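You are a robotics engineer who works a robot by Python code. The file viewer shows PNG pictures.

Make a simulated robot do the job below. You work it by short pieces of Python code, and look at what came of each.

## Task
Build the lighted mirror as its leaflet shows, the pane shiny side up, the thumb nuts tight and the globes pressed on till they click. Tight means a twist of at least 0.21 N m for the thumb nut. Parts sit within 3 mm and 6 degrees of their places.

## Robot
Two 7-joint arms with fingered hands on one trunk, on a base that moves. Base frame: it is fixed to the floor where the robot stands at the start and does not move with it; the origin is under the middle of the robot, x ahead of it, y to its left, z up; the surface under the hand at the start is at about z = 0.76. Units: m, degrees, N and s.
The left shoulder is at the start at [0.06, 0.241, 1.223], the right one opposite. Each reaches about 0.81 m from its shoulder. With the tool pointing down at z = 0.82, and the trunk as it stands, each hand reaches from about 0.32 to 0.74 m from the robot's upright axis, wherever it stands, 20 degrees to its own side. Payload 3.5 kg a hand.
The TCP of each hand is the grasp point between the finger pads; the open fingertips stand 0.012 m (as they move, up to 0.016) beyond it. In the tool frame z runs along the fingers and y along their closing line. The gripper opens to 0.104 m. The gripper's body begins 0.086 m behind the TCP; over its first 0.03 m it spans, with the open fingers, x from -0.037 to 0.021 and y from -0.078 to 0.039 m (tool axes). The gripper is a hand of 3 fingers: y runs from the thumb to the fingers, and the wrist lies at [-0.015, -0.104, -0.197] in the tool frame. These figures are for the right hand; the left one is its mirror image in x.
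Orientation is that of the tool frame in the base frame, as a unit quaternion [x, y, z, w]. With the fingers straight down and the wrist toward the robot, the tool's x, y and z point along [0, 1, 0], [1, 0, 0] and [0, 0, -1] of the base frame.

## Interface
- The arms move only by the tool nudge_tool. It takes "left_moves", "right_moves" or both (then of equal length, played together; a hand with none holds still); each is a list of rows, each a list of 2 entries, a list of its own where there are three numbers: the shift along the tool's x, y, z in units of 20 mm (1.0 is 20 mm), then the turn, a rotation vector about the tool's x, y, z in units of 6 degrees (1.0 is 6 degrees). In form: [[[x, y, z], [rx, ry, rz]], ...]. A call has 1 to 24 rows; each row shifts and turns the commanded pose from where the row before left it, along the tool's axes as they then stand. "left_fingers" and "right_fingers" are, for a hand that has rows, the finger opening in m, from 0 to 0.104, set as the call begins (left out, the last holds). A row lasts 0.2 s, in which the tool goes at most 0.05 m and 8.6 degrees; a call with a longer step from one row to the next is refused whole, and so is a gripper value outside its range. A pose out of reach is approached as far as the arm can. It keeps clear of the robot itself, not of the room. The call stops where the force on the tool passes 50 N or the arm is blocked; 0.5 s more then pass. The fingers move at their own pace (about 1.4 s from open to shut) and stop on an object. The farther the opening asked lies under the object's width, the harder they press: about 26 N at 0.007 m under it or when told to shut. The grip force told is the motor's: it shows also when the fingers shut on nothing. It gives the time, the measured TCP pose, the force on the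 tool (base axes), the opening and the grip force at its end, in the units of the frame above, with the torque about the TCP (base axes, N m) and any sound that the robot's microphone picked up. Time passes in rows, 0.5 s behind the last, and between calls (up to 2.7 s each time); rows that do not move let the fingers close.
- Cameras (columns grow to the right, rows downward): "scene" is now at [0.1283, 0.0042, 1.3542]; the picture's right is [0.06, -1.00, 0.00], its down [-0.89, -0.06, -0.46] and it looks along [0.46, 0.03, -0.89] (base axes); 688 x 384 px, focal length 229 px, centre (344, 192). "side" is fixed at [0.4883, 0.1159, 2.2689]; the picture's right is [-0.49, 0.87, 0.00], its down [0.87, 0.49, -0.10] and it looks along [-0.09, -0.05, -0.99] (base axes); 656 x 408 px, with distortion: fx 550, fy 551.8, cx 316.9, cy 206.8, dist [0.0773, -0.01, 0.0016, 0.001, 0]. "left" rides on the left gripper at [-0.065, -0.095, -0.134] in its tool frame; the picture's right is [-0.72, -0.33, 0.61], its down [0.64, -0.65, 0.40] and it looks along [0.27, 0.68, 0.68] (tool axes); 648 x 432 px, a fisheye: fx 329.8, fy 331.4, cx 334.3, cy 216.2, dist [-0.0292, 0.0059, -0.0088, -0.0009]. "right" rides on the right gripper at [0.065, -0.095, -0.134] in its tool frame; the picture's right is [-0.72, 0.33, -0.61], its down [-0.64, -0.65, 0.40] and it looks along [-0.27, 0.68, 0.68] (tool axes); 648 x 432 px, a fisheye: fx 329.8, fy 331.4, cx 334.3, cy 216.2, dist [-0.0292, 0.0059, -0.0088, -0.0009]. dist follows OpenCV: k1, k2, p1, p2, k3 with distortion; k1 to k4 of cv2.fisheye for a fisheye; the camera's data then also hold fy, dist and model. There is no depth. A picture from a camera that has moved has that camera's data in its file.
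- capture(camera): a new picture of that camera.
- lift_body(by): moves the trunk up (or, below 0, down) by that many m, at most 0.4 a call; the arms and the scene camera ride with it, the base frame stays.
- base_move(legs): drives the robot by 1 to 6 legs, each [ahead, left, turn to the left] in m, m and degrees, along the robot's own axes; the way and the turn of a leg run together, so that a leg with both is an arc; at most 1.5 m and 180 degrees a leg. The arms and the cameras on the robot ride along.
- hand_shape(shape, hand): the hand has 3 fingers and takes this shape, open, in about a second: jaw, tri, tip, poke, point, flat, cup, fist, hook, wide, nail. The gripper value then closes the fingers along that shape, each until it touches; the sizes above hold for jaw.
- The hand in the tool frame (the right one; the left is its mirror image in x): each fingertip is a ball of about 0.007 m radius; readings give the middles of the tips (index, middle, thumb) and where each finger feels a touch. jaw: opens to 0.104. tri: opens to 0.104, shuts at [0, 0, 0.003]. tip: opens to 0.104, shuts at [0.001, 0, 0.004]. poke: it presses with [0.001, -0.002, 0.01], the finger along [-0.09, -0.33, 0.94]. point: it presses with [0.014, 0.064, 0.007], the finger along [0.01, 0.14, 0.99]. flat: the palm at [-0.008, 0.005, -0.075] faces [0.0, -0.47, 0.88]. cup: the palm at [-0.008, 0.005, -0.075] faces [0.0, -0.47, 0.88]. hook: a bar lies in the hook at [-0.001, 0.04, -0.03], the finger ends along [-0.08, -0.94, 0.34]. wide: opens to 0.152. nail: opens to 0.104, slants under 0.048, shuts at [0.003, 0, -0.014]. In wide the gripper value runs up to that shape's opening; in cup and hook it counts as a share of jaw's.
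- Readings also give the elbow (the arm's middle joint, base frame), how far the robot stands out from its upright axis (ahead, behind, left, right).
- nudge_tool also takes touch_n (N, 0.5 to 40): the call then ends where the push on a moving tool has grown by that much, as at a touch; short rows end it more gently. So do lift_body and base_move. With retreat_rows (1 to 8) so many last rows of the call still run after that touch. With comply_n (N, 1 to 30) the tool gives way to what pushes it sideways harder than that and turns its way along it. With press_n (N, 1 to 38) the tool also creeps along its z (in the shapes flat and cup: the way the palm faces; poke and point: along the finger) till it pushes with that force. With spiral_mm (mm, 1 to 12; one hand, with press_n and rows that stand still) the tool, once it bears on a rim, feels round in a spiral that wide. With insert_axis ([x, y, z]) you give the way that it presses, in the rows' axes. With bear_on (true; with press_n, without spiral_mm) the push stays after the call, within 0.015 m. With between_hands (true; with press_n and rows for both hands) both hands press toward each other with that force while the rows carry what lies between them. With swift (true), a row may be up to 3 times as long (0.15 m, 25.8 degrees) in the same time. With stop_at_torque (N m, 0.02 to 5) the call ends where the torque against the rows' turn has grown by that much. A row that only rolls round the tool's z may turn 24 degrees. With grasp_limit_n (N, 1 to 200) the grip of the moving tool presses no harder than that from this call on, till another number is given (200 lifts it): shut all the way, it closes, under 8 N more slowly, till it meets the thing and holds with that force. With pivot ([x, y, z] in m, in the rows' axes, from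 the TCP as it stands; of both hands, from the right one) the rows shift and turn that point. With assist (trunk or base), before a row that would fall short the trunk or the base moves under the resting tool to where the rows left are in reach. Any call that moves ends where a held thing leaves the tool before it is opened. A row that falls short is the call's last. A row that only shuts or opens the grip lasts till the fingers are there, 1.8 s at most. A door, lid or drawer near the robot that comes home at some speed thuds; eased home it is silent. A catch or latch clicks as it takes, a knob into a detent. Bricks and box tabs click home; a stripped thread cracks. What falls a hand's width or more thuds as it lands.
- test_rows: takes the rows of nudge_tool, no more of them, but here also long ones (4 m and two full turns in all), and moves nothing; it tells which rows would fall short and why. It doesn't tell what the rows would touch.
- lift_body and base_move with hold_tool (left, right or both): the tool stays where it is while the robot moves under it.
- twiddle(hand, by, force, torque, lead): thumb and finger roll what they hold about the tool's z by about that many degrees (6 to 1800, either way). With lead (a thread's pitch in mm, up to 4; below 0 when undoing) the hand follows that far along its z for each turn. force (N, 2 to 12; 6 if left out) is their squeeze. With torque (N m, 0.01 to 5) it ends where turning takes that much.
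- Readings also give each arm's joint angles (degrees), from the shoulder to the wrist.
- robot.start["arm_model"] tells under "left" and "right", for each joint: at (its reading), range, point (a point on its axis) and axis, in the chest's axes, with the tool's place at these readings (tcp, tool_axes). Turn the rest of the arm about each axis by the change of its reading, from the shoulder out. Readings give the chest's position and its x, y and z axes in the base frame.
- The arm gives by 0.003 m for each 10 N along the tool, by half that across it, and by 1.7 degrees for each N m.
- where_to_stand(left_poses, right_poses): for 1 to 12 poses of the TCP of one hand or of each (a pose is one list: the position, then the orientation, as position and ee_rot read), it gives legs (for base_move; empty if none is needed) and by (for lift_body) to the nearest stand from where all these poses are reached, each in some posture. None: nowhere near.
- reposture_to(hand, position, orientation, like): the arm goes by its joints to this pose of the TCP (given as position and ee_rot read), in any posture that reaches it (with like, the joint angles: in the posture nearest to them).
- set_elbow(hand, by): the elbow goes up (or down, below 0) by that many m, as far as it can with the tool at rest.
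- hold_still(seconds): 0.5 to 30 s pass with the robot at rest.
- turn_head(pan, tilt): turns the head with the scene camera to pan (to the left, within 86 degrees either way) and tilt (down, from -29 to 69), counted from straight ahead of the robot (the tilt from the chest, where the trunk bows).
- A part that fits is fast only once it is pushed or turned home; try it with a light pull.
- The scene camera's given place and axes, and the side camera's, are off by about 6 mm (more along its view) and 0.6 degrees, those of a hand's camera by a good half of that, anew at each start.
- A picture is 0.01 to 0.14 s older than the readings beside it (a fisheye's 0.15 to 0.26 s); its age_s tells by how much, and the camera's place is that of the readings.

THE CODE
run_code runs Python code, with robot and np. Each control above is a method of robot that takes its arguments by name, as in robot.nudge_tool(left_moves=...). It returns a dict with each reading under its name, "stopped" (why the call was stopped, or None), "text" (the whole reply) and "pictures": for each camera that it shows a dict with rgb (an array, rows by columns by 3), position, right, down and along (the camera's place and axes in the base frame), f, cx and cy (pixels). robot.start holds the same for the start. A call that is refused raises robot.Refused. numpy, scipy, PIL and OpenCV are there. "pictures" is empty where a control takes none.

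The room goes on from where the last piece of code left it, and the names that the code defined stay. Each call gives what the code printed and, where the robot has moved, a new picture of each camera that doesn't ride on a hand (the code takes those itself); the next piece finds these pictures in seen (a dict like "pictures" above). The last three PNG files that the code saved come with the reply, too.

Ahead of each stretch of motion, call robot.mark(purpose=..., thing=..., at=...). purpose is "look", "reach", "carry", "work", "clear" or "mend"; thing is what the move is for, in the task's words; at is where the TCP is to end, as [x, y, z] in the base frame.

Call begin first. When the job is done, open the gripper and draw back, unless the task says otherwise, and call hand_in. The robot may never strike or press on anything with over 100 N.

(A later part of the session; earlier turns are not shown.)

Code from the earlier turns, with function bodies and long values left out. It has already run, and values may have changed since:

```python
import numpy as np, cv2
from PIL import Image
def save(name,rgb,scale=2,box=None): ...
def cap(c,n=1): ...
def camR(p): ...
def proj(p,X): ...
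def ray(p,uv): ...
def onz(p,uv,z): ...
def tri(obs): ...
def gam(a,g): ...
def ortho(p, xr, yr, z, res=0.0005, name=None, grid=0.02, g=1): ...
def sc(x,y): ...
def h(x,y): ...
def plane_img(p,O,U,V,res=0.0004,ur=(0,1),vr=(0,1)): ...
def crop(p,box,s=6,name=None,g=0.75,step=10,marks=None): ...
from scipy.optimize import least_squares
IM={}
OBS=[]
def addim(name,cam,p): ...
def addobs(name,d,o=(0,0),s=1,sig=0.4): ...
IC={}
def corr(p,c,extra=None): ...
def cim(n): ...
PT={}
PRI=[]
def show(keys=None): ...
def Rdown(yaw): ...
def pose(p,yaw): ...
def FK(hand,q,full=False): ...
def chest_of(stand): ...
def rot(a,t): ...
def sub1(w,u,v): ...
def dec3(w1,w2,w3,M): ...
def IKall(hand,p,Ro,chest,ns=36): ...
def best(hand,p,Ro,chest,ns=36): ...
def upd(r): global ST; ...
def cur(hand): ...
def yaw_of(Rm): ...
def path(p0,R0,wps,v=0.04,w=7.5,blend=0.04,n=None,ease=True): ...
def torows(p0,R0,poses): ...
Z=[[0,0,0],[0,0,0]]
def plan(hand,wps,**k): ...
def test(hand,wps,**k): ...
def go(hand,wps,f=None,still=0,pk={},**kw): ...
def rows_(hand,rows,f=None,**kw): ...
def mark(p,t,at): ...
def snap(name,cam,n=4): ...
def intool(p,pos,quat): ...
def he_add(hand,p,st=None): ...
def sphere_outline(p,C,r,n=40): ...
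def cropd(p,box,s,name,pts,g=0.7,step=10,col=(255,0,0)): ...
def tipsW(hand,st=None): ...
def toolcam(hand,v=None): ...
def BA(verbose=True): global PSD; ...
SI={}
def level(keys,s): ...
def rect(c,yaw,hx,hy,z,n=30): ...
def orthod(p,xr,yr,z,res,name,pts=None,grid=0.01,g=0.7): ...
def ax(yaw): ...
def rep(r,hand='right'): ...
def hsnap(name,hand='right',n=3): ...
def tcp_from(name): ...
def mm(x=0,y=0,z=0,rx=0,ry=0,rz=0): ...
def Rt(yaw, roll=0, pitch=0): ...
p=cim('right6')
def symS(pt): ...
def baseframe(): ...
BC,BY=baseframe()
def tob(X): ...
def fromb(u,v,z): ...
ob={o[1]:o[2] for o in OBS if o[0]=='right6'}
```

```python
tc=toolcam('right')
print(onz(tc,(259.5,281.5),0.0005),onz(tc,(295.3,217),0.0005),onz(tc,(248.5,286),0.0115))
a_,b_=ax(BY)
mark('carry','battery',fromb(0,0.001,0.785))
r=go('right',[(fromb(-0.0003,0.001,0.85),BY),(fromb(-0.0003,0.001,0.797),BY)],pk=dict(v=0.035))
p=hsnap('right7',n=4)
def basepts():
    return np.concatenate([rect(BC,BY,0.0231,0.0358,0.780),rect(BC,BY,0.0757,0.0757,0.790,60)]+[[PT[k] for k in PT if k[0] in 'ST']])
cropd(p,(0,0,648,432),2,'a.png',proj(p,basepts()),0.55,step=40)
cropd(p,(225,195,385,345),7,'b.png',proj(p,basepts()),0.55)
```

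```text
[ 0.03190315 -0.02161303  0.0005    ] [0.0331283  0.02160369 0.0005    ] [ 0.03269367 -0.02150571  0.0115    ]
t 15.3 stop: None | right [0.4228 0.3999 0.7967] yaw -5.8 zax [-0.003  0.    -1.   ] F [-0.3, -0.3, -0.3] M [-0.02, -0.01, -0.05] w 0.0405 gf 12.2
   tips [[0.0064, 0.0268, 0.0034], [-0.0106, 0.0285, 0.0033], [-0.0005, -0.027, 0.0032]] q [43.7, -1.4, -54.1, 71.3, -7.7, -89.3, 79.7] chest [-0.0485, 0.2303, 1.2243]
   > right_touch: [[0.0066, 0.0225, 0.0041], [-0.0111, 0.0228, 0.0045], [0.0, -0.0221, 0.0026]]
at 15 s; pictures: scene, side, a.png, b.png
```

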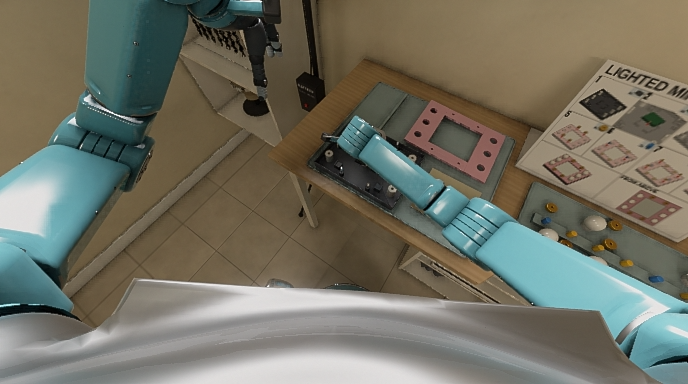

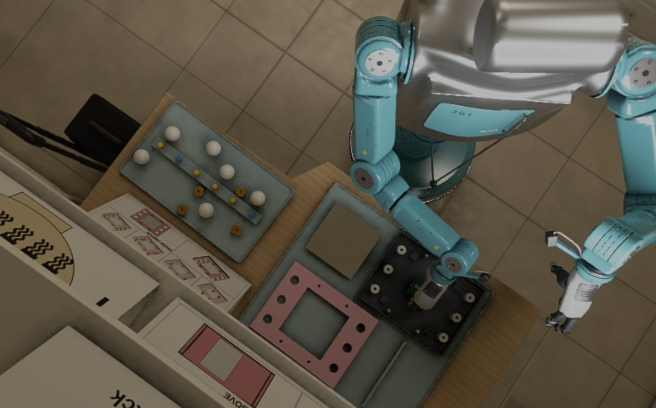

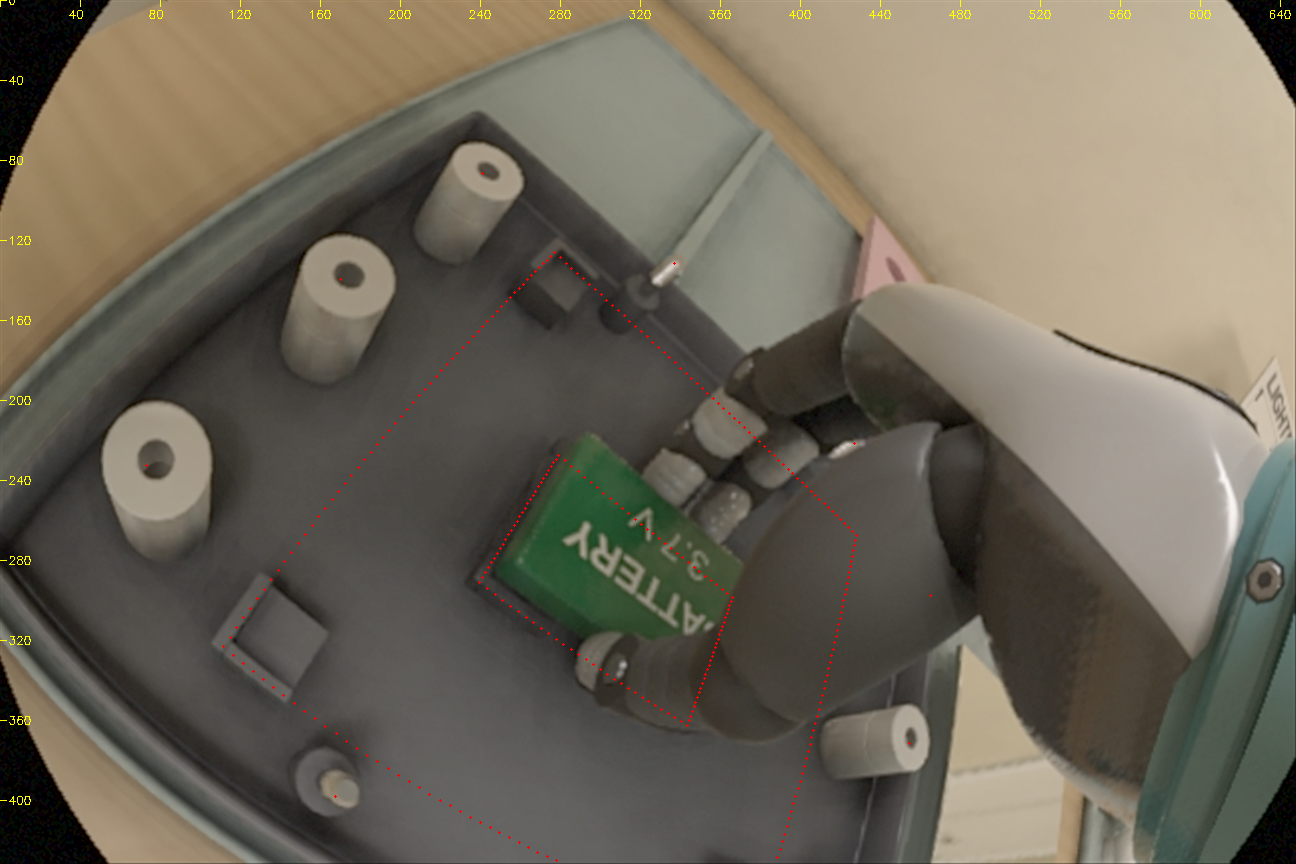

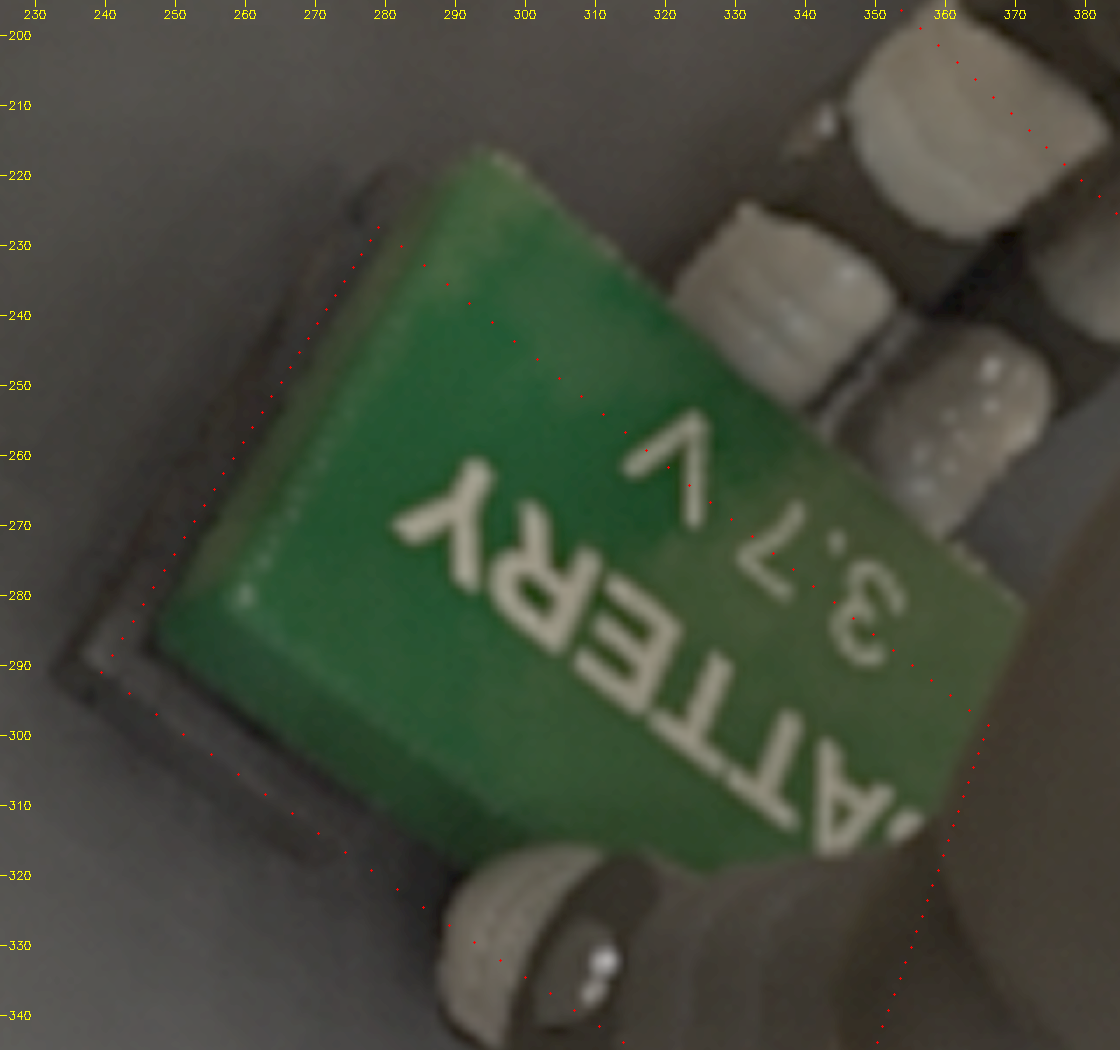

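```python
from scipy.ndimage import map_coordinates,gaussian_filter1d
def gray(p,mode='g'):
    a=p['rgb'].astype(float)
    if mode=='g': return np.sqrt(a.mean(2))*16
    if mode=='y': return (a[...,0]+a[...,1])/2-a[...,2]
    if mode=='b': return a[...,2]-a[...,0]
    if mode=='r': return a[...,0]-a[...,1]
def samp(G,p,X):
    uv=proj(p,X);return map_coordinates(G,[uv[...,1],uv[...,0]],order=3,mode='nearest',prefilter=False)
def circfit(p,C,r,pol,mode='g',search=0.003,band=0.0012,fixr=False,arc=None,na=48,G=None):
    # pol=+1: brighter outside. circle on the horizontal plane through C
    G=gray(p,mode) if G is None else G;C=np.array(C,float)
    t=np.linspace(0,2*np.pi,na,endpoint=False) if arc is None else np.radians(np.linspace(arc[0],arc[1],na))
    U=np.stack([np.cos(t),np.sin(t),0*t],1)
    if search>0:
        g=np.arange(-search,search+1e-9,0.0004);D=np.array([[a,b,0] for a in g for b in g])
        e=0.0006
        sc_=pol*(samp(G,p,C+D[:,None]+(r+e)*U)-samp(G,p,C+D[:,None]+(r-e)*U))
        C=C+D[np.argmax(np.clip(sc_,-40,40).mean(1))]
    for it in range(3):
        rs=np.linspace(r-band,r+band,41)
        pr=samp(G,p,C+rs[None,:,None]*U[:,None,:])
        d=pol*gaussian_filter1d(pr,2.0,axis=1,order=1,mode='nearest')
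        k=np.argmax(d,1);st=d[np.arange(len(k)),k];ok=(k>2)&(k<38)&(st>0.3*np.percentile(st,75))
        if ok.sum()<8: return None
        rr=rs[k];A=np.c_[U[:,:2],np.ones(na)];w=ok.astype(float)
        for j in range(5):
            if fixr: s=np.r_[np.linalg.lstsq(A[:,:2]*w[:,None],(rr-r)*w,rcond=None)[0],r]
            else: s=np.linalg.lstsq(A*w[:,None],rr*w,rcond=None)[0]
            e=rr-A@s;w=ok/np.sqrt(1+(e/0.00015)**2)
        C=C+[s[0],s[1],0];r=s[2]
    return C,r,float(np.median(np.abs(e[ok]))),ok.mean()
def inview(p,X,m=8):
    u=proj(p,X);return m<u[0]<p['rgb'].shape[1]-m and m<u[1]<p['rgb'].shape[0]-m
def autoobs(name,keys,r,pol,mode='g',sig=0.25,**k):
    p=cim(name);G=gray(p,mode)
    for key in keys:
        o=circfit(p,PT[key],r,pol,G=G,**k)
        if o is None: print(key,'fail');continue
        print(key,'d',np.round((o[0]-PT[key])[:2]*1e3,2),'r %.2f res %.2f ok %.2f'%(o[1]*1e3,o[2]*1e3,o[3]))
        addobs(name,{key:proj(p,o[0])},sig=sig)
def pnp(name):
    c,p=IM[name];ob=[o for o in OBS if o[0]==name and o[1] in PT]
    X=np.array([PT[o[1]] for o in ob]);uv=np.array([o[2] for o in ob]);s=np.array([o[3] for o in ob])
    f=lambda e:np.r_[((proj(corr(p,c,e),X)-uv)/s[:,None]).ravel(),e/np.array(SI[c])]
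    so=least_squares(f,np.zeros(6),x_scale=0.001);IC[name]=so.x
    print(name,'corr',np.round(so.x[:3]*1e3,1),np.round(np.degrees(so.x[3:]),2),'res',np.round(so.fun[:-6].reshape(-1,2)*s[:,None],1).tolist())
autoobs('right6',['SL1','SL2','SL3'],0.0036,1,search=0.002)
autoobs('right7',['SL1','SL2','SL3','SR1'],0.0036,1,search=0.004)
p=cim('right7')
crop(p,(90,270,200,420),7,'a.png',0.5);crop(p,(245,105,355,180),9,'b.png',0.5)
for k in ['SL1','SL2']: print(circfit(p,PT[k],0.0115,-1,search=0.004))
```

```text
SL1 d [ 0.06 -0.06] r 3.72 res 0.05 ok 1.00
SL2 d [-0.01 -0.02] r 3.63 res 0.06 ok 1.00
SL3 d [-0.1   0.07] r 3.46 res 0.06 ok 1.00
SL1 d [ 2.11 -0.87] r 3.88 res 0.01 ok 1.00
SL2 d [ 2.39 -0.79] r 3.73 res 0.05 ok 1.00
SL3 d [ 2.59 -0.79] r 3.57 res 0.06 ok 1.00
SR1 d [-2.87 -1.11] r 7.19 res 0.53 ok 0.50
(array([0.3734344 , 0.50957135, 0.80583007]), np.float64(0.011672298605164501), 5.822907536025615e-05, np.float64(0.9375))
(array([0.43547549, 0.50356167, 0.80590737]), np.float64(0.011775225890256669), 7.093947322629572e-05, np.float64(0.8333333333333334))
at 15 s; pictures: a.png, b.png
```

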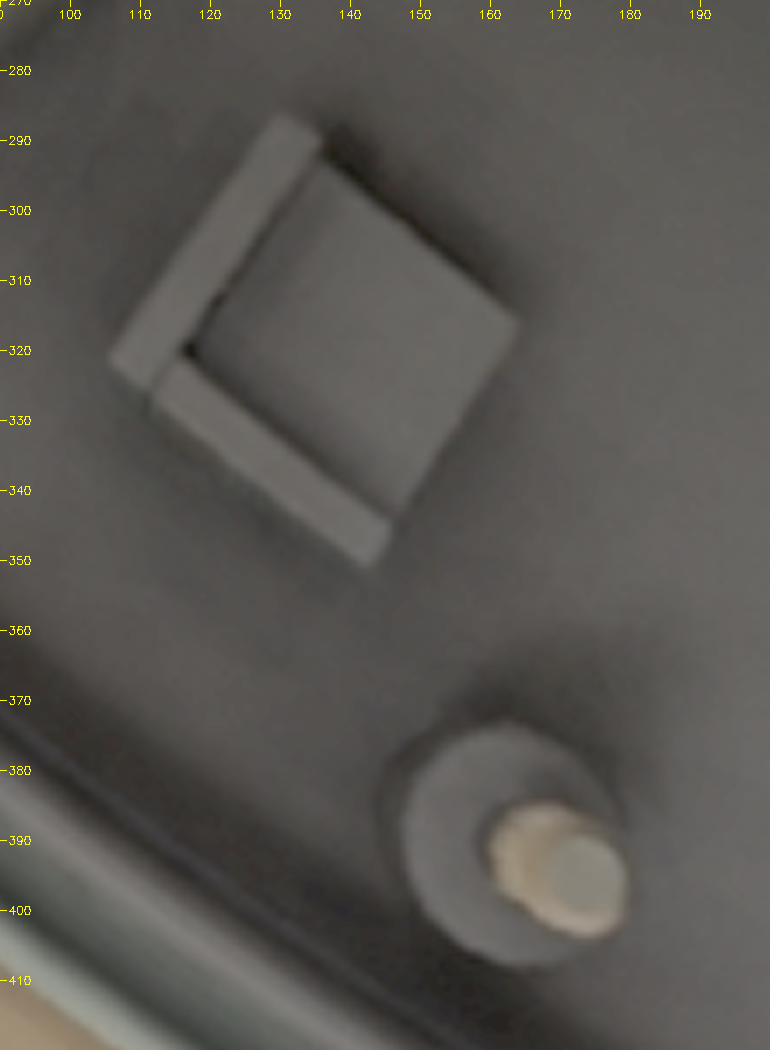

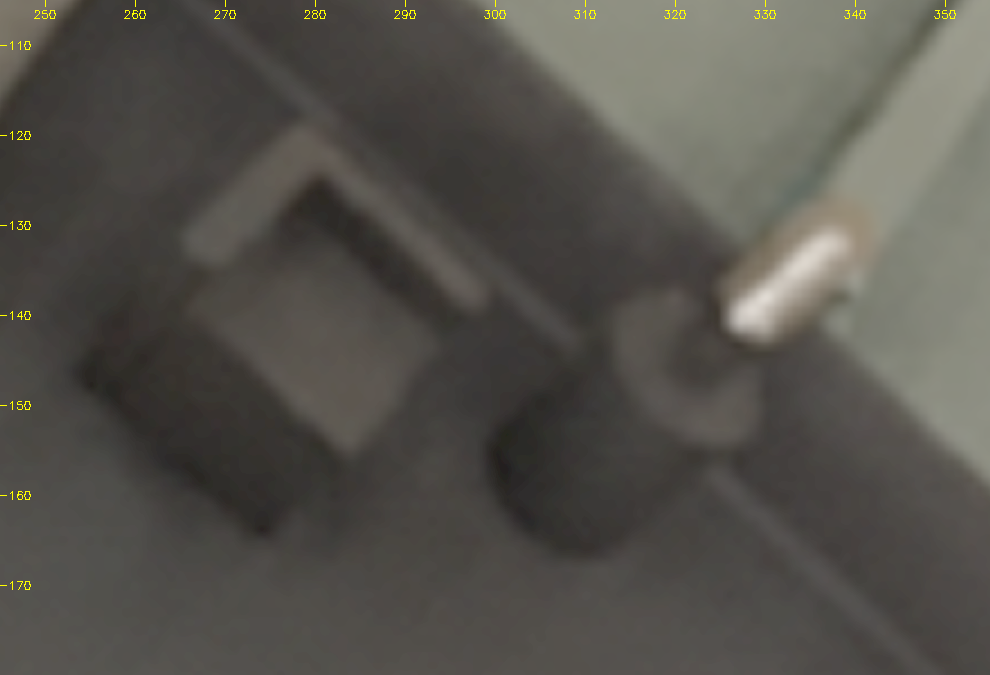

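```python
addobs('right7',dict(SR1=(911,738,.7)),(0,0),2)
addobs('right7',dict(Knl=(187,350),Qnl=(520,322),Tnl=(585,875,.7)),(90,270),7,.5)
addobs('right7',dict(Kfl=(319,175),Qfl=(350,457),Tfl=(845,226,.8)),(245,105),9,.6)
addobs('right7',dict(Cnl=(137,650,1.0)),(225,195),7)
PRI.append(level(['Knl','Kfl','Knr'],.0002));PRI.append(level(['Qnl','Qfl','Qnr'],.0002))
BA();BC,BY=baseframe();print(BC,BY)
for k in sorted(PT):
    if k[0] in 'TKQC' or k=='SL3': print(k,tob(PT[k]),np.round(PSD[k]*1e3,1))
p=cim('right7');t_,R_=tcp_from('right7');print('tcp',tob(t_),t_,yaw_of(R_)-BY,R_[:,2])
zt=t_[2]-0.0005
for uv,z in [((259.3,281.5),zt),((295.3,216.5),zt),((371,282),zt),((247.3,286),zt-0.011),((292.5,318.5),zt-0.011)]: print(tob(onz(p,uv,z)))
cropd(p,(225,195,385,345),7,'b.png',proj(p,basepts()),0.45)
```

```text
cost 683.6 dof 340
scene [-2.1 -3.3 -6.9] [-0.1  -0.21  0.13] sd [1.6 2.  1.7] [0.17 0.12 0.11]
side [1.7 1.4 0.7] [-0.27  0.03 -0.07] sd [3.9 4.2 1.9] [0.16 0.15 0.07]
left [0.9 3.8 3.6] [ 0.09 -0.04  0.24] sd [1.  1.  1.8] [0.2  0.2  0.17]
right [-2.7  1.2  6.5] [0.29 0.04 0.31] sd [0.7 0.6 1.6] [0.14 0.15 0.12]
tips left [[-0.1, -0.2], [0.5, 0.6]]
tips right [[-0.0, -0.0], [-0.3, -0.2], [0.2, 0.7], [-0.4, -0.6]]
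scene0 rms 0.24 [ 0.1 -0.  -0. ] [-0.02 -0.02  0.03] []
side0 rms 0.18 [0. 0. 0.] [-0.  0. -0.] []
left0 rms 0.19 [-0.2  0.1  0.1] [ 0.07 -0.06  0.09] []
right0 rms 0.27 [0.3 0.3 0.9] [0.02 0.13 0.  ] []
right1 rms 0.24 [-1.1 -0.6 -2.1] [ 0.15 -0.19 -0.16] []
right2 rms 0.25 [1.1 0.8 0.3] [-0.03  0.07  0.1 ] []
right3 rms 0.56 [ 0.  -0.5  1.1] [ 0.01 -0.02 -0.13] []
right6 rms 0.21 [ 0.7 -0.5  0.3] [-0.15  0.19 -0.1 ] []
scene6 rms 0.32 [-0.2 -0.1 -0. ] [ 0.01  0.   -0.02] []
right7 rms 18.60 [-0.8  1.  -0.3] [ 0.07 -0.11  0.39] [('SR1', [-14.2, 86.1])]
[0.42322865 0.39745692 0.80675793] -5.715630514842909
Cnl [-0.0214  0.0353  0.778 ] [1.7 1.  3.1]
Kfl [0.076  0.0754 0.7911] [2.2 1.  2.1]
Knl [-0.0753  0.0758  0.7911] [1.3 1.  2.2]
Qfl [0.063  0.0602 0.7843] [2.3 1.  2.4]
Qnl [-0.0595  0.0605  0.7843] [1.4 1.  2.4]
SL3 [0.0619 0.1069 0.8067] [1.4 1.  1.3]
Tfl [0.0875 0.045  0.811 ] [1.4 1.  1.4]
Tfr [ 0.0875 -0.0452  0.811 ] [1.4 1.  1.4]
Tnl [-0.0875  0.0451  0.8111] [1.3 1.  1.4]
Tnr [-0.0875 -0.0449  0.8111] [1.3 1.  1.4]
tcp [-0.0013  0.0026  0.7965] [0.42219349 0.40013719 0.79651365] -0.18180915062585878 [-0.00064804  0.00732779 -0.99997294]
[-0.0229  0.0347  0.796 ]
[0.0209 0.0358 0.796 ]
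[ 0.0194 -0.0227  0.796 ]
[-0.0231  0.0361  0.785 ]
[-0.0229  0.0077  0.785 ]
at 15 s; pictures: b.png
```

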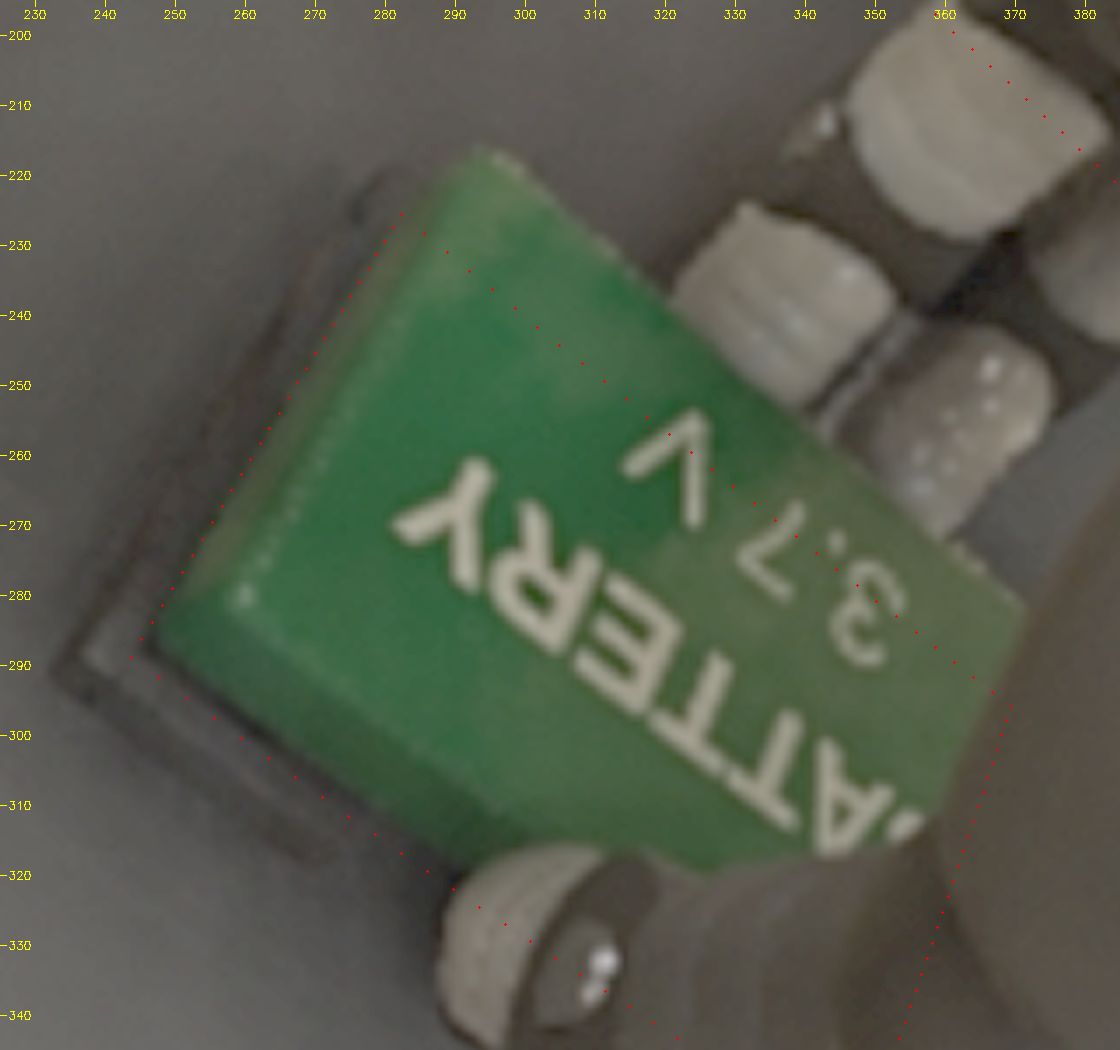

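```python
def rmobs(name,key): OBS[:]=[o for o in OBS if not(o[0]==name and o[1]==key)]
rmobs('right7','SR1');addobs('right7',dict(SR2=(911,738,.6)),(0,0),2)
BA();BC,BY=baseframe();print(BC,BY)
for k in sorted(PT):
    if k[0] in 'KQC' or k in('SL3','Tfl'): print(k,tob(PT[k]),np.round(PSD[k]*1e3,1))
p=cim('right7');t_,R_=tcp_from('right7');print('tcp',tob(t_),t_,yaw_of(R_)-BY,R_[:,2])
zt=t_[2]-0.0005
for uv,z in [((259.3,281.5),zt),((295.3,216.5),zt),((371,282),zt),((247.3,286),zt-0.011),((292.5,318.5),zt-0.011)]: print(tob(onz(p,uv,z)))
ob={o[1]:o[2] for o in OBS if o[0]=='right6'}
for k in ['Cfl','Cnl','Cnr','Cfr']:
    print(k,[tob(onz(cim('right6'),ob[k],z)) for z in (0.778,0.78)])
```

```text
cost 113.4 dof 340
scene [-2.2 -3.5 -6.7] [-0.15 -0.19  0.11] sd [1.6 2.  1.7] [0.17 0.12 0.11]
side [2.1 1.6 0.9] [-0.25  0.02 -0.07] sd [3.9 4.2 1.9] [0.16 0.15 0.07]
left [0.8 3.8 3.9] [ 0.08 -0.02  0.23] sd [1.  1.  1.8] [0.2  0.2  0.17]
right [-3.   0.8  6.4] [0.18 0.11 0.13] sd [0.7 0.6 1.6] [0.13 0.14 0.11]
tips left [[-0.1, -0.3], [0.4, 0.5]]
tips right [[-0.0, -0.0], [-0.4, -0.2], [0.3, 0.7], [-0.4, -0.5]]
scene0 rms 0.25 [ 0.1 -0.1 -0.1] [-0.02 -0.01  0.02] []
side0 rms 0.19 [0. 0. 0.] [-0.  0. -0.] []
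left0 rms 0.19 [-0.1  0.1  0.1] [ 0.06 -0.03  0.09] []
right0 rms 0.27 [0.2 0.3 0.9] [0.06 0.09 0.11] []
right1 rms 0.23 [-1.1 -0.7 -2.1] [ 0.15 -0.2  -0.11] []
right2 rms 0.26 [1.1 0.8 0.3] [-0.03  0.07  0.14] []
right3 rms 0.55 [ 0.1 -0.5  1.1] [ 0.   -0.02 -0.1 ] []
right6 rms 0.12 [0.5 0.  0.6] [-0.08  0.15  0.04] []
scene6 rms 0.30 [-0.2 -0.1 -0. ] [ 0.01 -0.01 -0.01] []
right7 rms 0.13 [-0.7  0.4 -0.6] [-0.07  0.02 -0.03] []
[0.42303482 0.39738335 0.80610603] -5.747081196848917
Cnl [-0.0223  0.0353  0.7806] [1.6 1.  3. ]
Kfl [0.075  0.0754 0.7917] [2.2 1.  2.1]
Knl [-0.0754  0.0753  0.7917] [1.3 1.  2.1]
Qfl [0.0616 0.0601 0.7856] [2.3 1.  2.3]
Qnl [-0.0597  0.0601  0.7856] [1.4 1.  2.3]
SL3 [0.0619 0.107  0.8061] [1.4 1.  1.3]
Tfl [0.0874 0.045  0.8109] [1.4 1.  1.4]
tcp [-0.001   0.0024  0.7973] [0.42223635 0.39985125 0.79726804] -1.4476676959418455e-05 [-0.00359957  0.0003535  -0.99999346]
[-0.0228  0.0345  0.7968]
[0.0207 0.0358 0.7968]
[ 0.02   -0.023   0.7968]
[-0.0231  0.0357  0.7858]
[-0.0227  0.0073  0.7858]
Cfl [array([0.025 , 0.0354, 0.778 ]), array([0.024 , 0.0354, 0.78  ])]
Cnl [array([-0.0215,  0.0353,  0.778 ]), array([-0.0221,  0.0353,  0.78  ])]
Cnr [array([-0.0219, -0.0372,  0.778 ]), array([-0.0225, -0.0366,  0.78  ])]
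Cfr [array([ 0.0245, -0.0366,  0.778 ]), array([ 0.0236, -0.036 ,  0.78  ])]
at 15 s; pictures: none, as the robot has not moved
```

```python
r=rows_('right',[mm(-0.6,1.1,1),mm(0,0,2)]+[mm(0,0,2)]*9,touch_n=4)
p=hsnap('right8')
autoobs('right8',['SL1','SL2','SL3'],0.0037,1,search=0.004);pnp('right8');p=cim('right8');t_,R_=tcp_from('right8');print('tcp',tob(t_))
cropd(p,(225,195,385,345),6,'b.png',proj(p,rect(BC,BY,0.0229,0.0355,0.7815)),0.45)
```

```text
t 16.9 stop: stopped in row 5 (right hand): the force on the tool changed by as much as was asked; the commanded pose now lies on the row's line, as far along as the tool got | right [0.4217 0.3976 0.7916] yaw -5.8 zax [-0.004  0.002 -1.   ] F [0.2, -0.1, 1.7] M [0.02, 0.05, 0.02] w 0.0405 gf 11.6
   tips [[0.0064, 0.0268, 0.0034], [-0.0106, 0.0285, 0.0033], [-0.0005, -0.027, 0.0032]] q [43.3, -1.4, -53.9, 70.7, -7.8, -88.4, 79.8] chest [-0.0488, 0.2302, 1.2243]
   > right_touch: [[0.0053, 0.0231, 0.0046], [-0.0109, 0.0233, 0.0041], [-0.0001, -0.0221, 0.003]]
   > stopped in row 5 (right hand): the force on the tool changed by as much as was asked; the commanded pose now lies on the row's line, as far along as the tool got
SL1 d [-0.61 -0.73] r 3.89 res 0.01 ok 1.00
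SL2 d [-0.39 -0.65] r 3.73 res 0.04 ok 1.00
SL3 d [ 0.19 -0.56] r 3.54 res 0.06 ok 1.00
right8 corr [-0.5 -0.9  0.5] [-0.08 -0.07  0.05] res [[-0.0, -0.0], [0.1, -0.1], [-0.1, 0.1]]
tcp [-0.0001  0.0012  0.7918]
at 17 s; pictures: scene, side, b.png
```

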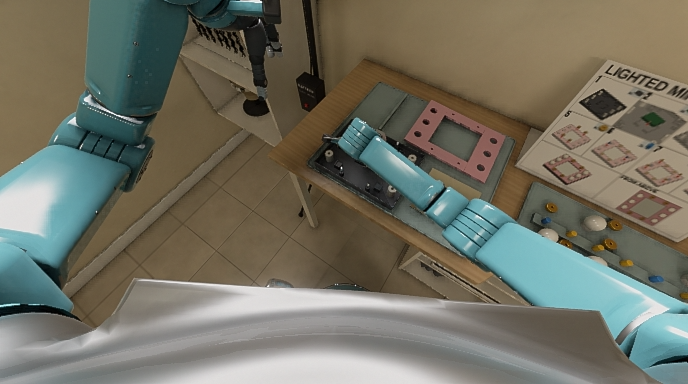

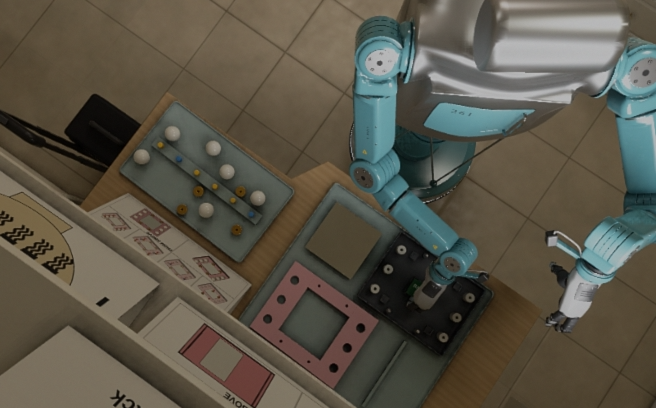

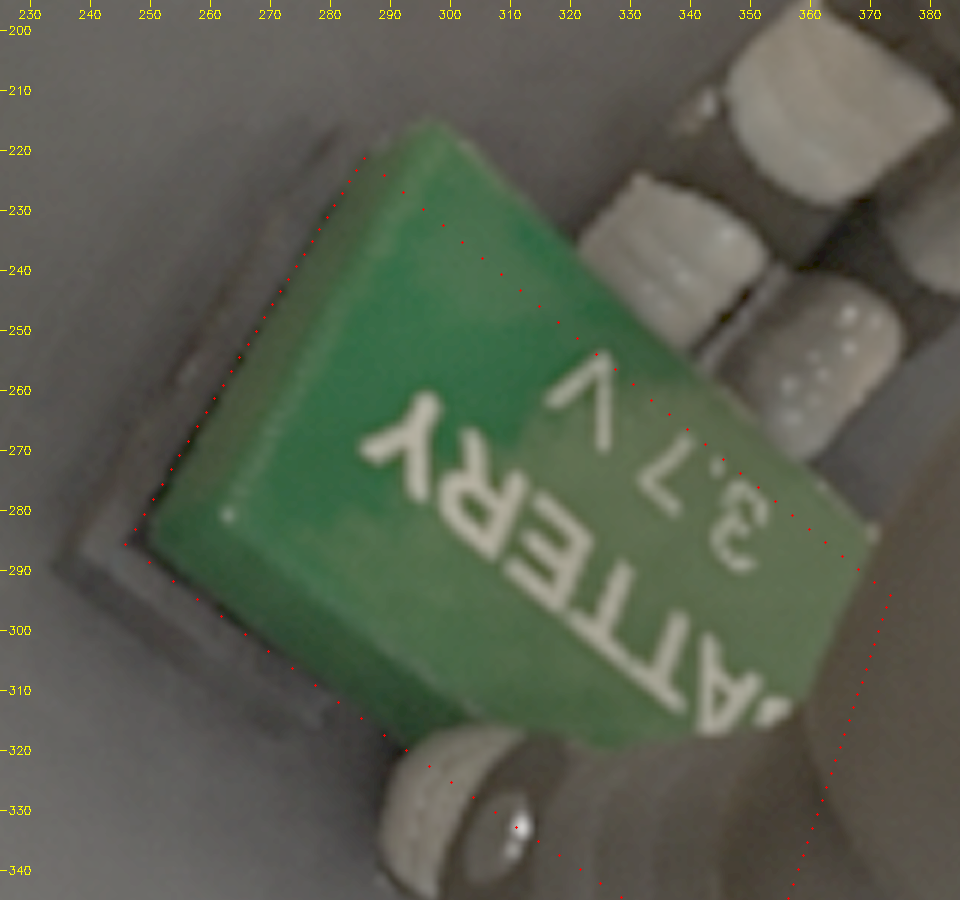

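```python
def stretch(p,lo,hi):
    q=dict(p);q['rgb']=np.clip((p['rgb'].astype(float)-lo)/(hi-lo)*255,0,255).astype(np.uint8);return q
addim('right8','right',cap('right',12));p=cim('right8')
orthod(stretch(p,0,70),(0.385,0.465),(0.385,0.455),0.7815,0.00008,'a.png',rect(BC,BY,0.0229,0.0355,0.7815),grid=0.01,g=0.8)
orthod(stretch(cim('right7'),0,70),(0.385,0.465),(0.385,0.455),0.7815,0.00008,'b.png',rect(BC,BY,0.0229,0.0355,0.7815),grid=0.01,g=0.8)
orthod(stretch(cim('right6'),20,120),(0.38,0.465),(0.35,0.45),0.7815,0.0001,'c.png',rect(BC,BY,0.0229,0.0355,0.7815),grid=0.01,g=0.8)
```

```text
at 17 s; pictures: a.png, b.png, c.png
```

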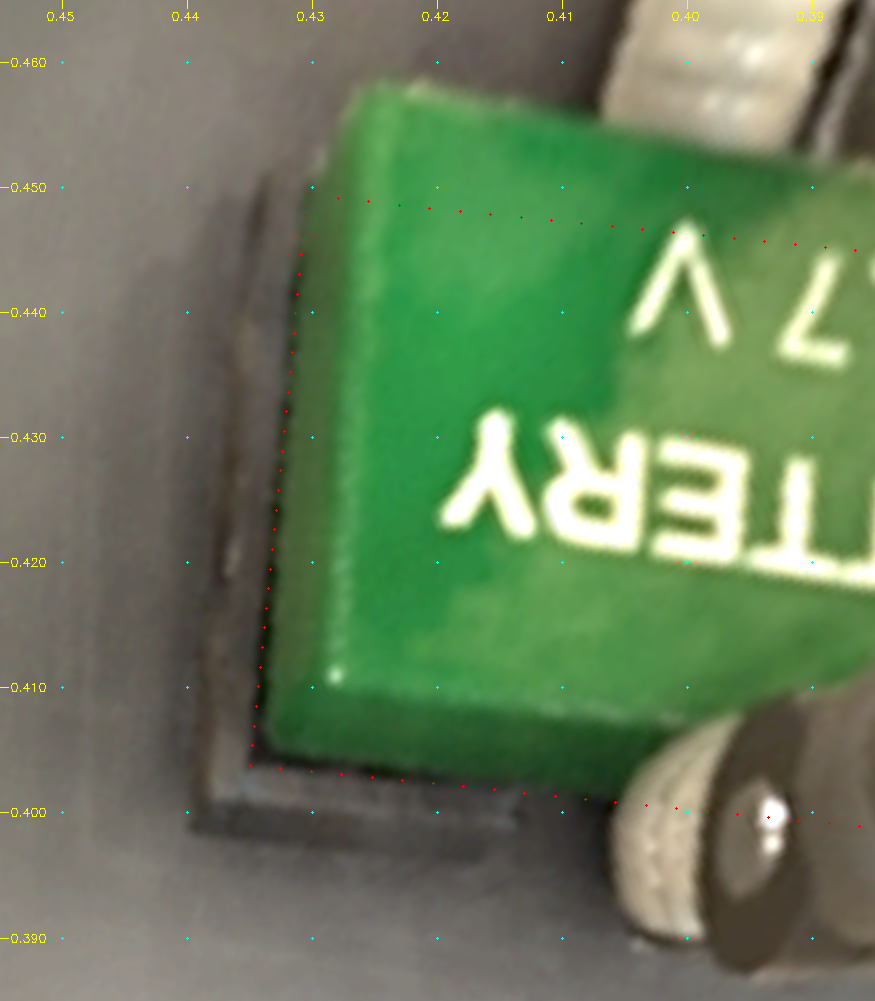

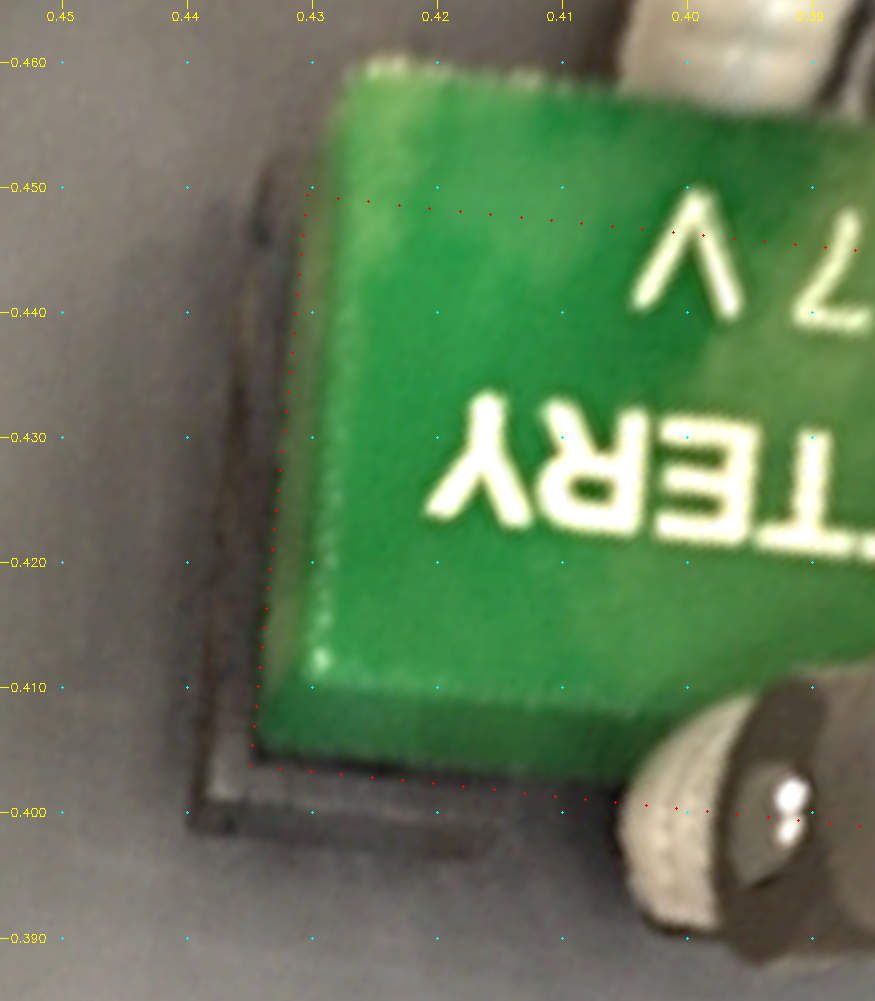

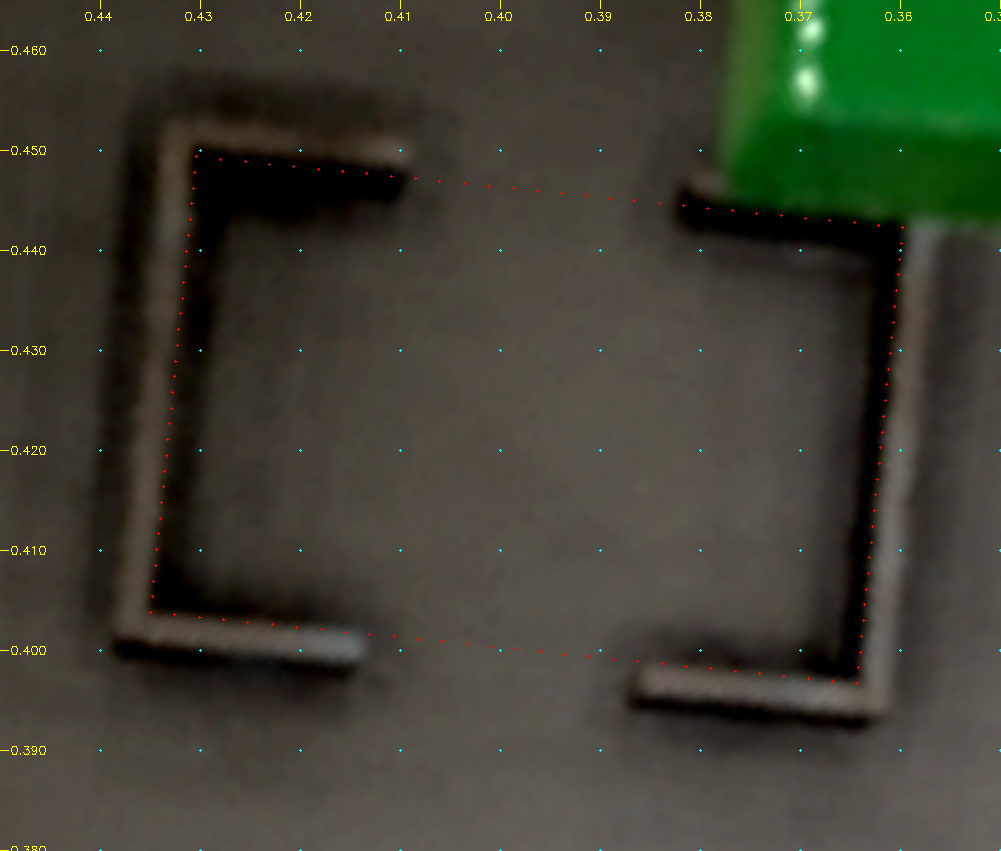

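```python
r=rows_('right',[mm(-0.4,-0.5,-0.3,rz=1.2),mm(0,0,0.5)]+[mm(0,0,1.5)]*7,touch_n=4)
def basefix(name,keys=('SL1','SL2','SL3'),search=0.004):
    p=hsnap(name,n=6)
    autoobs(name,keys,0.0037,1,search=search);pnp(name);t_,R_=tcp_from(name);print('tcp in base',tob(t_),'yaw %.2f'%(yaw_of(R_)-BY),np.round(R_[:,2],4));return cim(name)
p=basefix('right9')
orthod(stretch(p,0,70),(0.385,0.465),(0.385,0.455),0.7815,0.00008,'a.png',rect(BC,BY,0.0229,0.0355,0.7815),grid=0.01,g=0.8)
```

```text
t 18.5 stop: stopped in row 6 (right hand): the force on the tool changed by as much as was asked; the commanded pose now lies on the row's line, as far along as the tool got | right [0.4222 0.3977 0.7917] yaw -6.5 zax [ 0.003  0.003 -1.   ] F [1.5, 0.5, 0.2] M [0.01, -0.03, 0.08] w 0.041 gf 12.1
   tips [[0.0049, 0.0283, 0.0043], [-0.0096, 0.0281, 0.0041], [-0.0005, -0.027, 0.0032]] q [43.1, -1.5, -53.9, 70.6, -8.6, -88.6, 80.6] chest [-0.0485, 0.2304, 1.2242]
   > right_touch: [[0.0045, 0.0231, 0.0039], [-0.0107, 0.024, 0.0054], [-0.0005, -0.0224, 0.0035]]
   > stopped in row 6 (right hand): the force on the tool changed by as much as was asked; the commanded pose now lies on the row's line, as far along as the tool got
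SL1 d [-1.83  1.06] r 3.83 res 0.00 ok 1.00
SL2 d [-2.4   1.16] r 3.70 res 0.06 ok 1.00
SL3 d [-2.7   1.34] r 3.52 res 0.06 ok 1.00
right9 corr [ 1.6 -0.7  0.8] [-0.02  0.12  0.05] res [[-0.0, 0.0], [0.1, -0.2], [-0.1, 0.1]]
tcp in base [0.0003 0.0002 0.7909] yaw -0.87 [ 0.0048  0.0007 -1.    ]
at 18 s; pictures: scene, side, a.png
```

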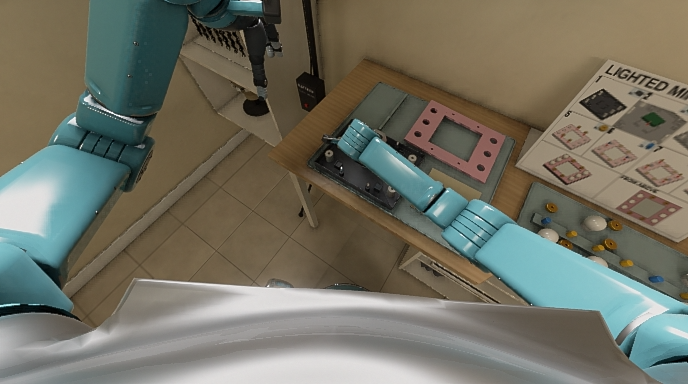

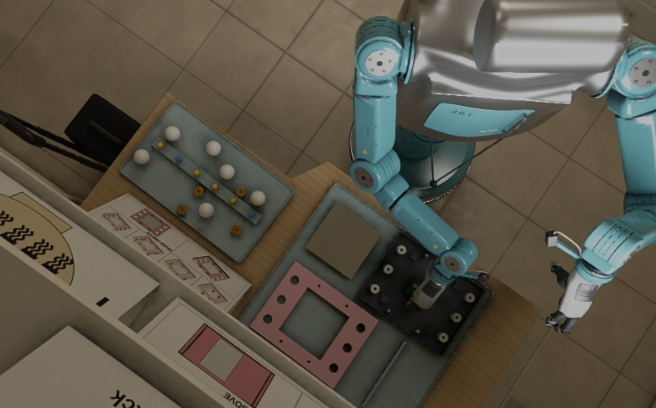

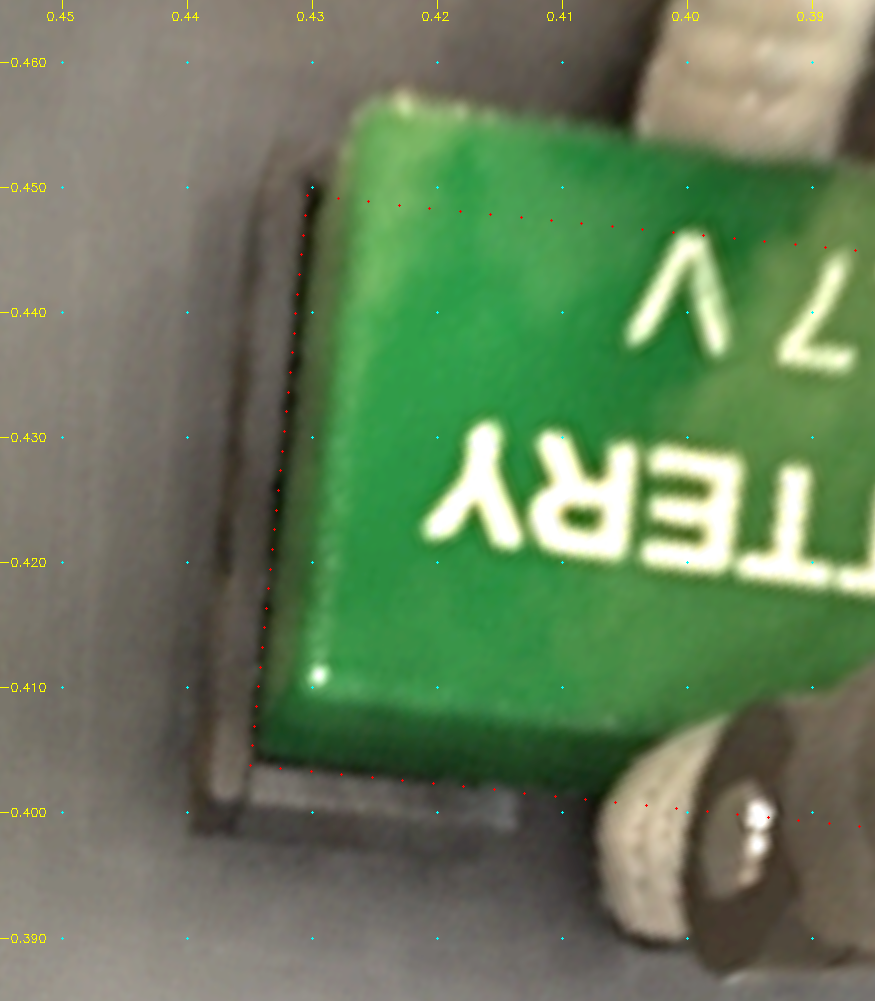

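```python
a=crop(cim('right7'),(235,200,385,330),5,None,0.6);b=crop(cim('right9'),(235,200,385,330),5,None,0.6)
Image.fromarray(np.concatenate([a,b],1)).save('a.png')
```

```text
at 18 s; pictures: a.png
```

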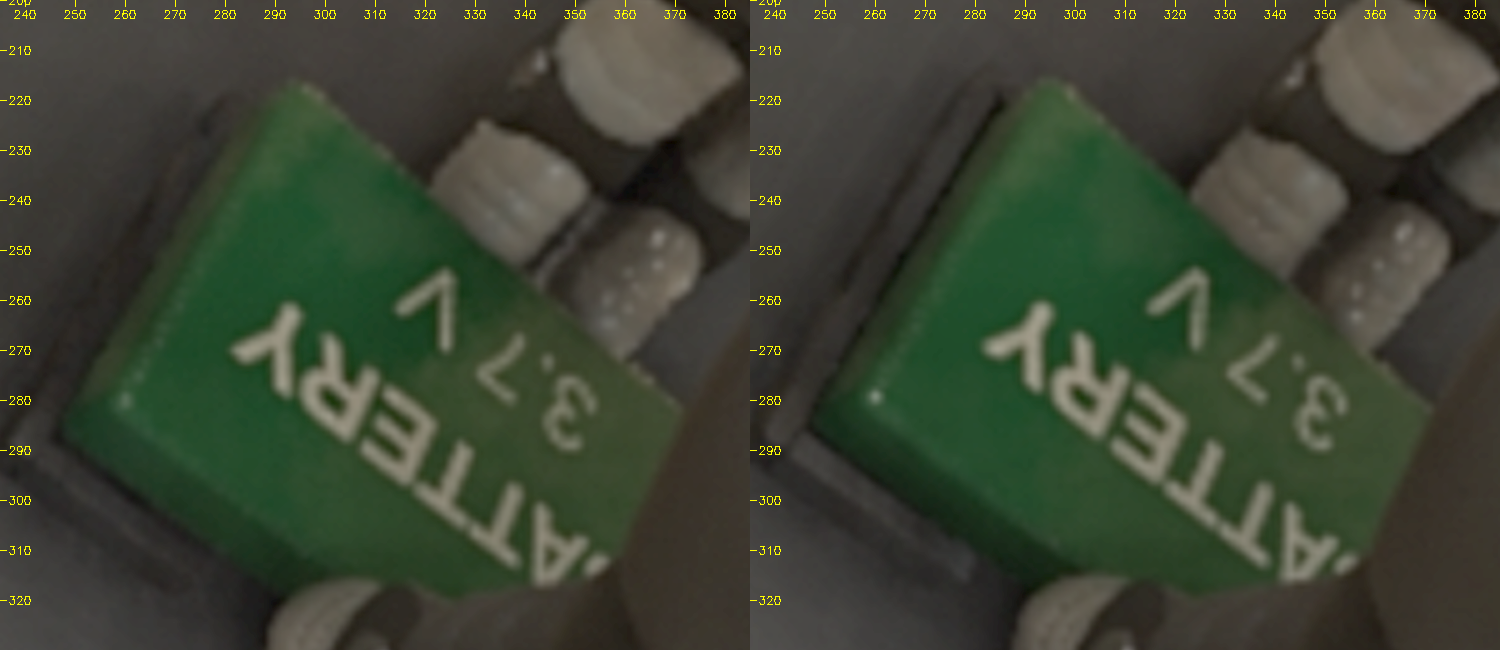

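```python
mark('clear','battery',fromb(0,0,0.83))
r=rows_('right',[mm(0,0,-0.3),Z,mm(0,0,-4),mm(0,0,-12),mm(0,0,-14),mm(0,0,-8)],f=0.062)
p=basefix('right10')
for z in (0.785,): orthod(stretch(p,0,110),(0.385,0.465),(0.345,0.455),z,0.0001,'a.png',rect(BC,BY,0.0225,0.035,z),grid=0.01,g=0.8)
crop(p,(0,0,648,432),2,'b.png',0.6,40)
```

```text
t 21.1 stop: None | right [0.422  0.3974 0.8283] yaw -6.6 zax [ 0.002  0.004 -1.   ] F [0.6, 0.2, 0.2] M [0.01, 0.0, -0.04] w 0.0612 gf 0.0
   tips [[0.0059, 0.0377, 0.0041], [-0.0111, 0.0377, 0.0045], [0.0001, -0.0394, 0.0031]] q [44.3, -1.1, -52.3, 76.8, -7.8, -94.9, 78.0] chest [-0.0487, 0.2303, 1.2243]
SL1 d [-1.51 -0.5 ] r 3.86 res 0.06 ok 1.00
SL2 d [-1.05 -0.4 ] r 3.75 res 0.06 ok 1.00
SL3 d [-0.46 -0.2 ] r 3.58 res 0.06 ok 1.00
right10 corr [-0.7 -1.2  1.5] [-0.09 -0.    0.11] res [[0.0, -0.1], [-0.0, -0.0], [-0.0, 0.2]]
tcp in base [-0.0003 -0.0002  0.8262] yaw -1.03 [ 0.0008  0.0042 -1.    ]
at 21 s; pictures: scene, side, a.png, b.png
```

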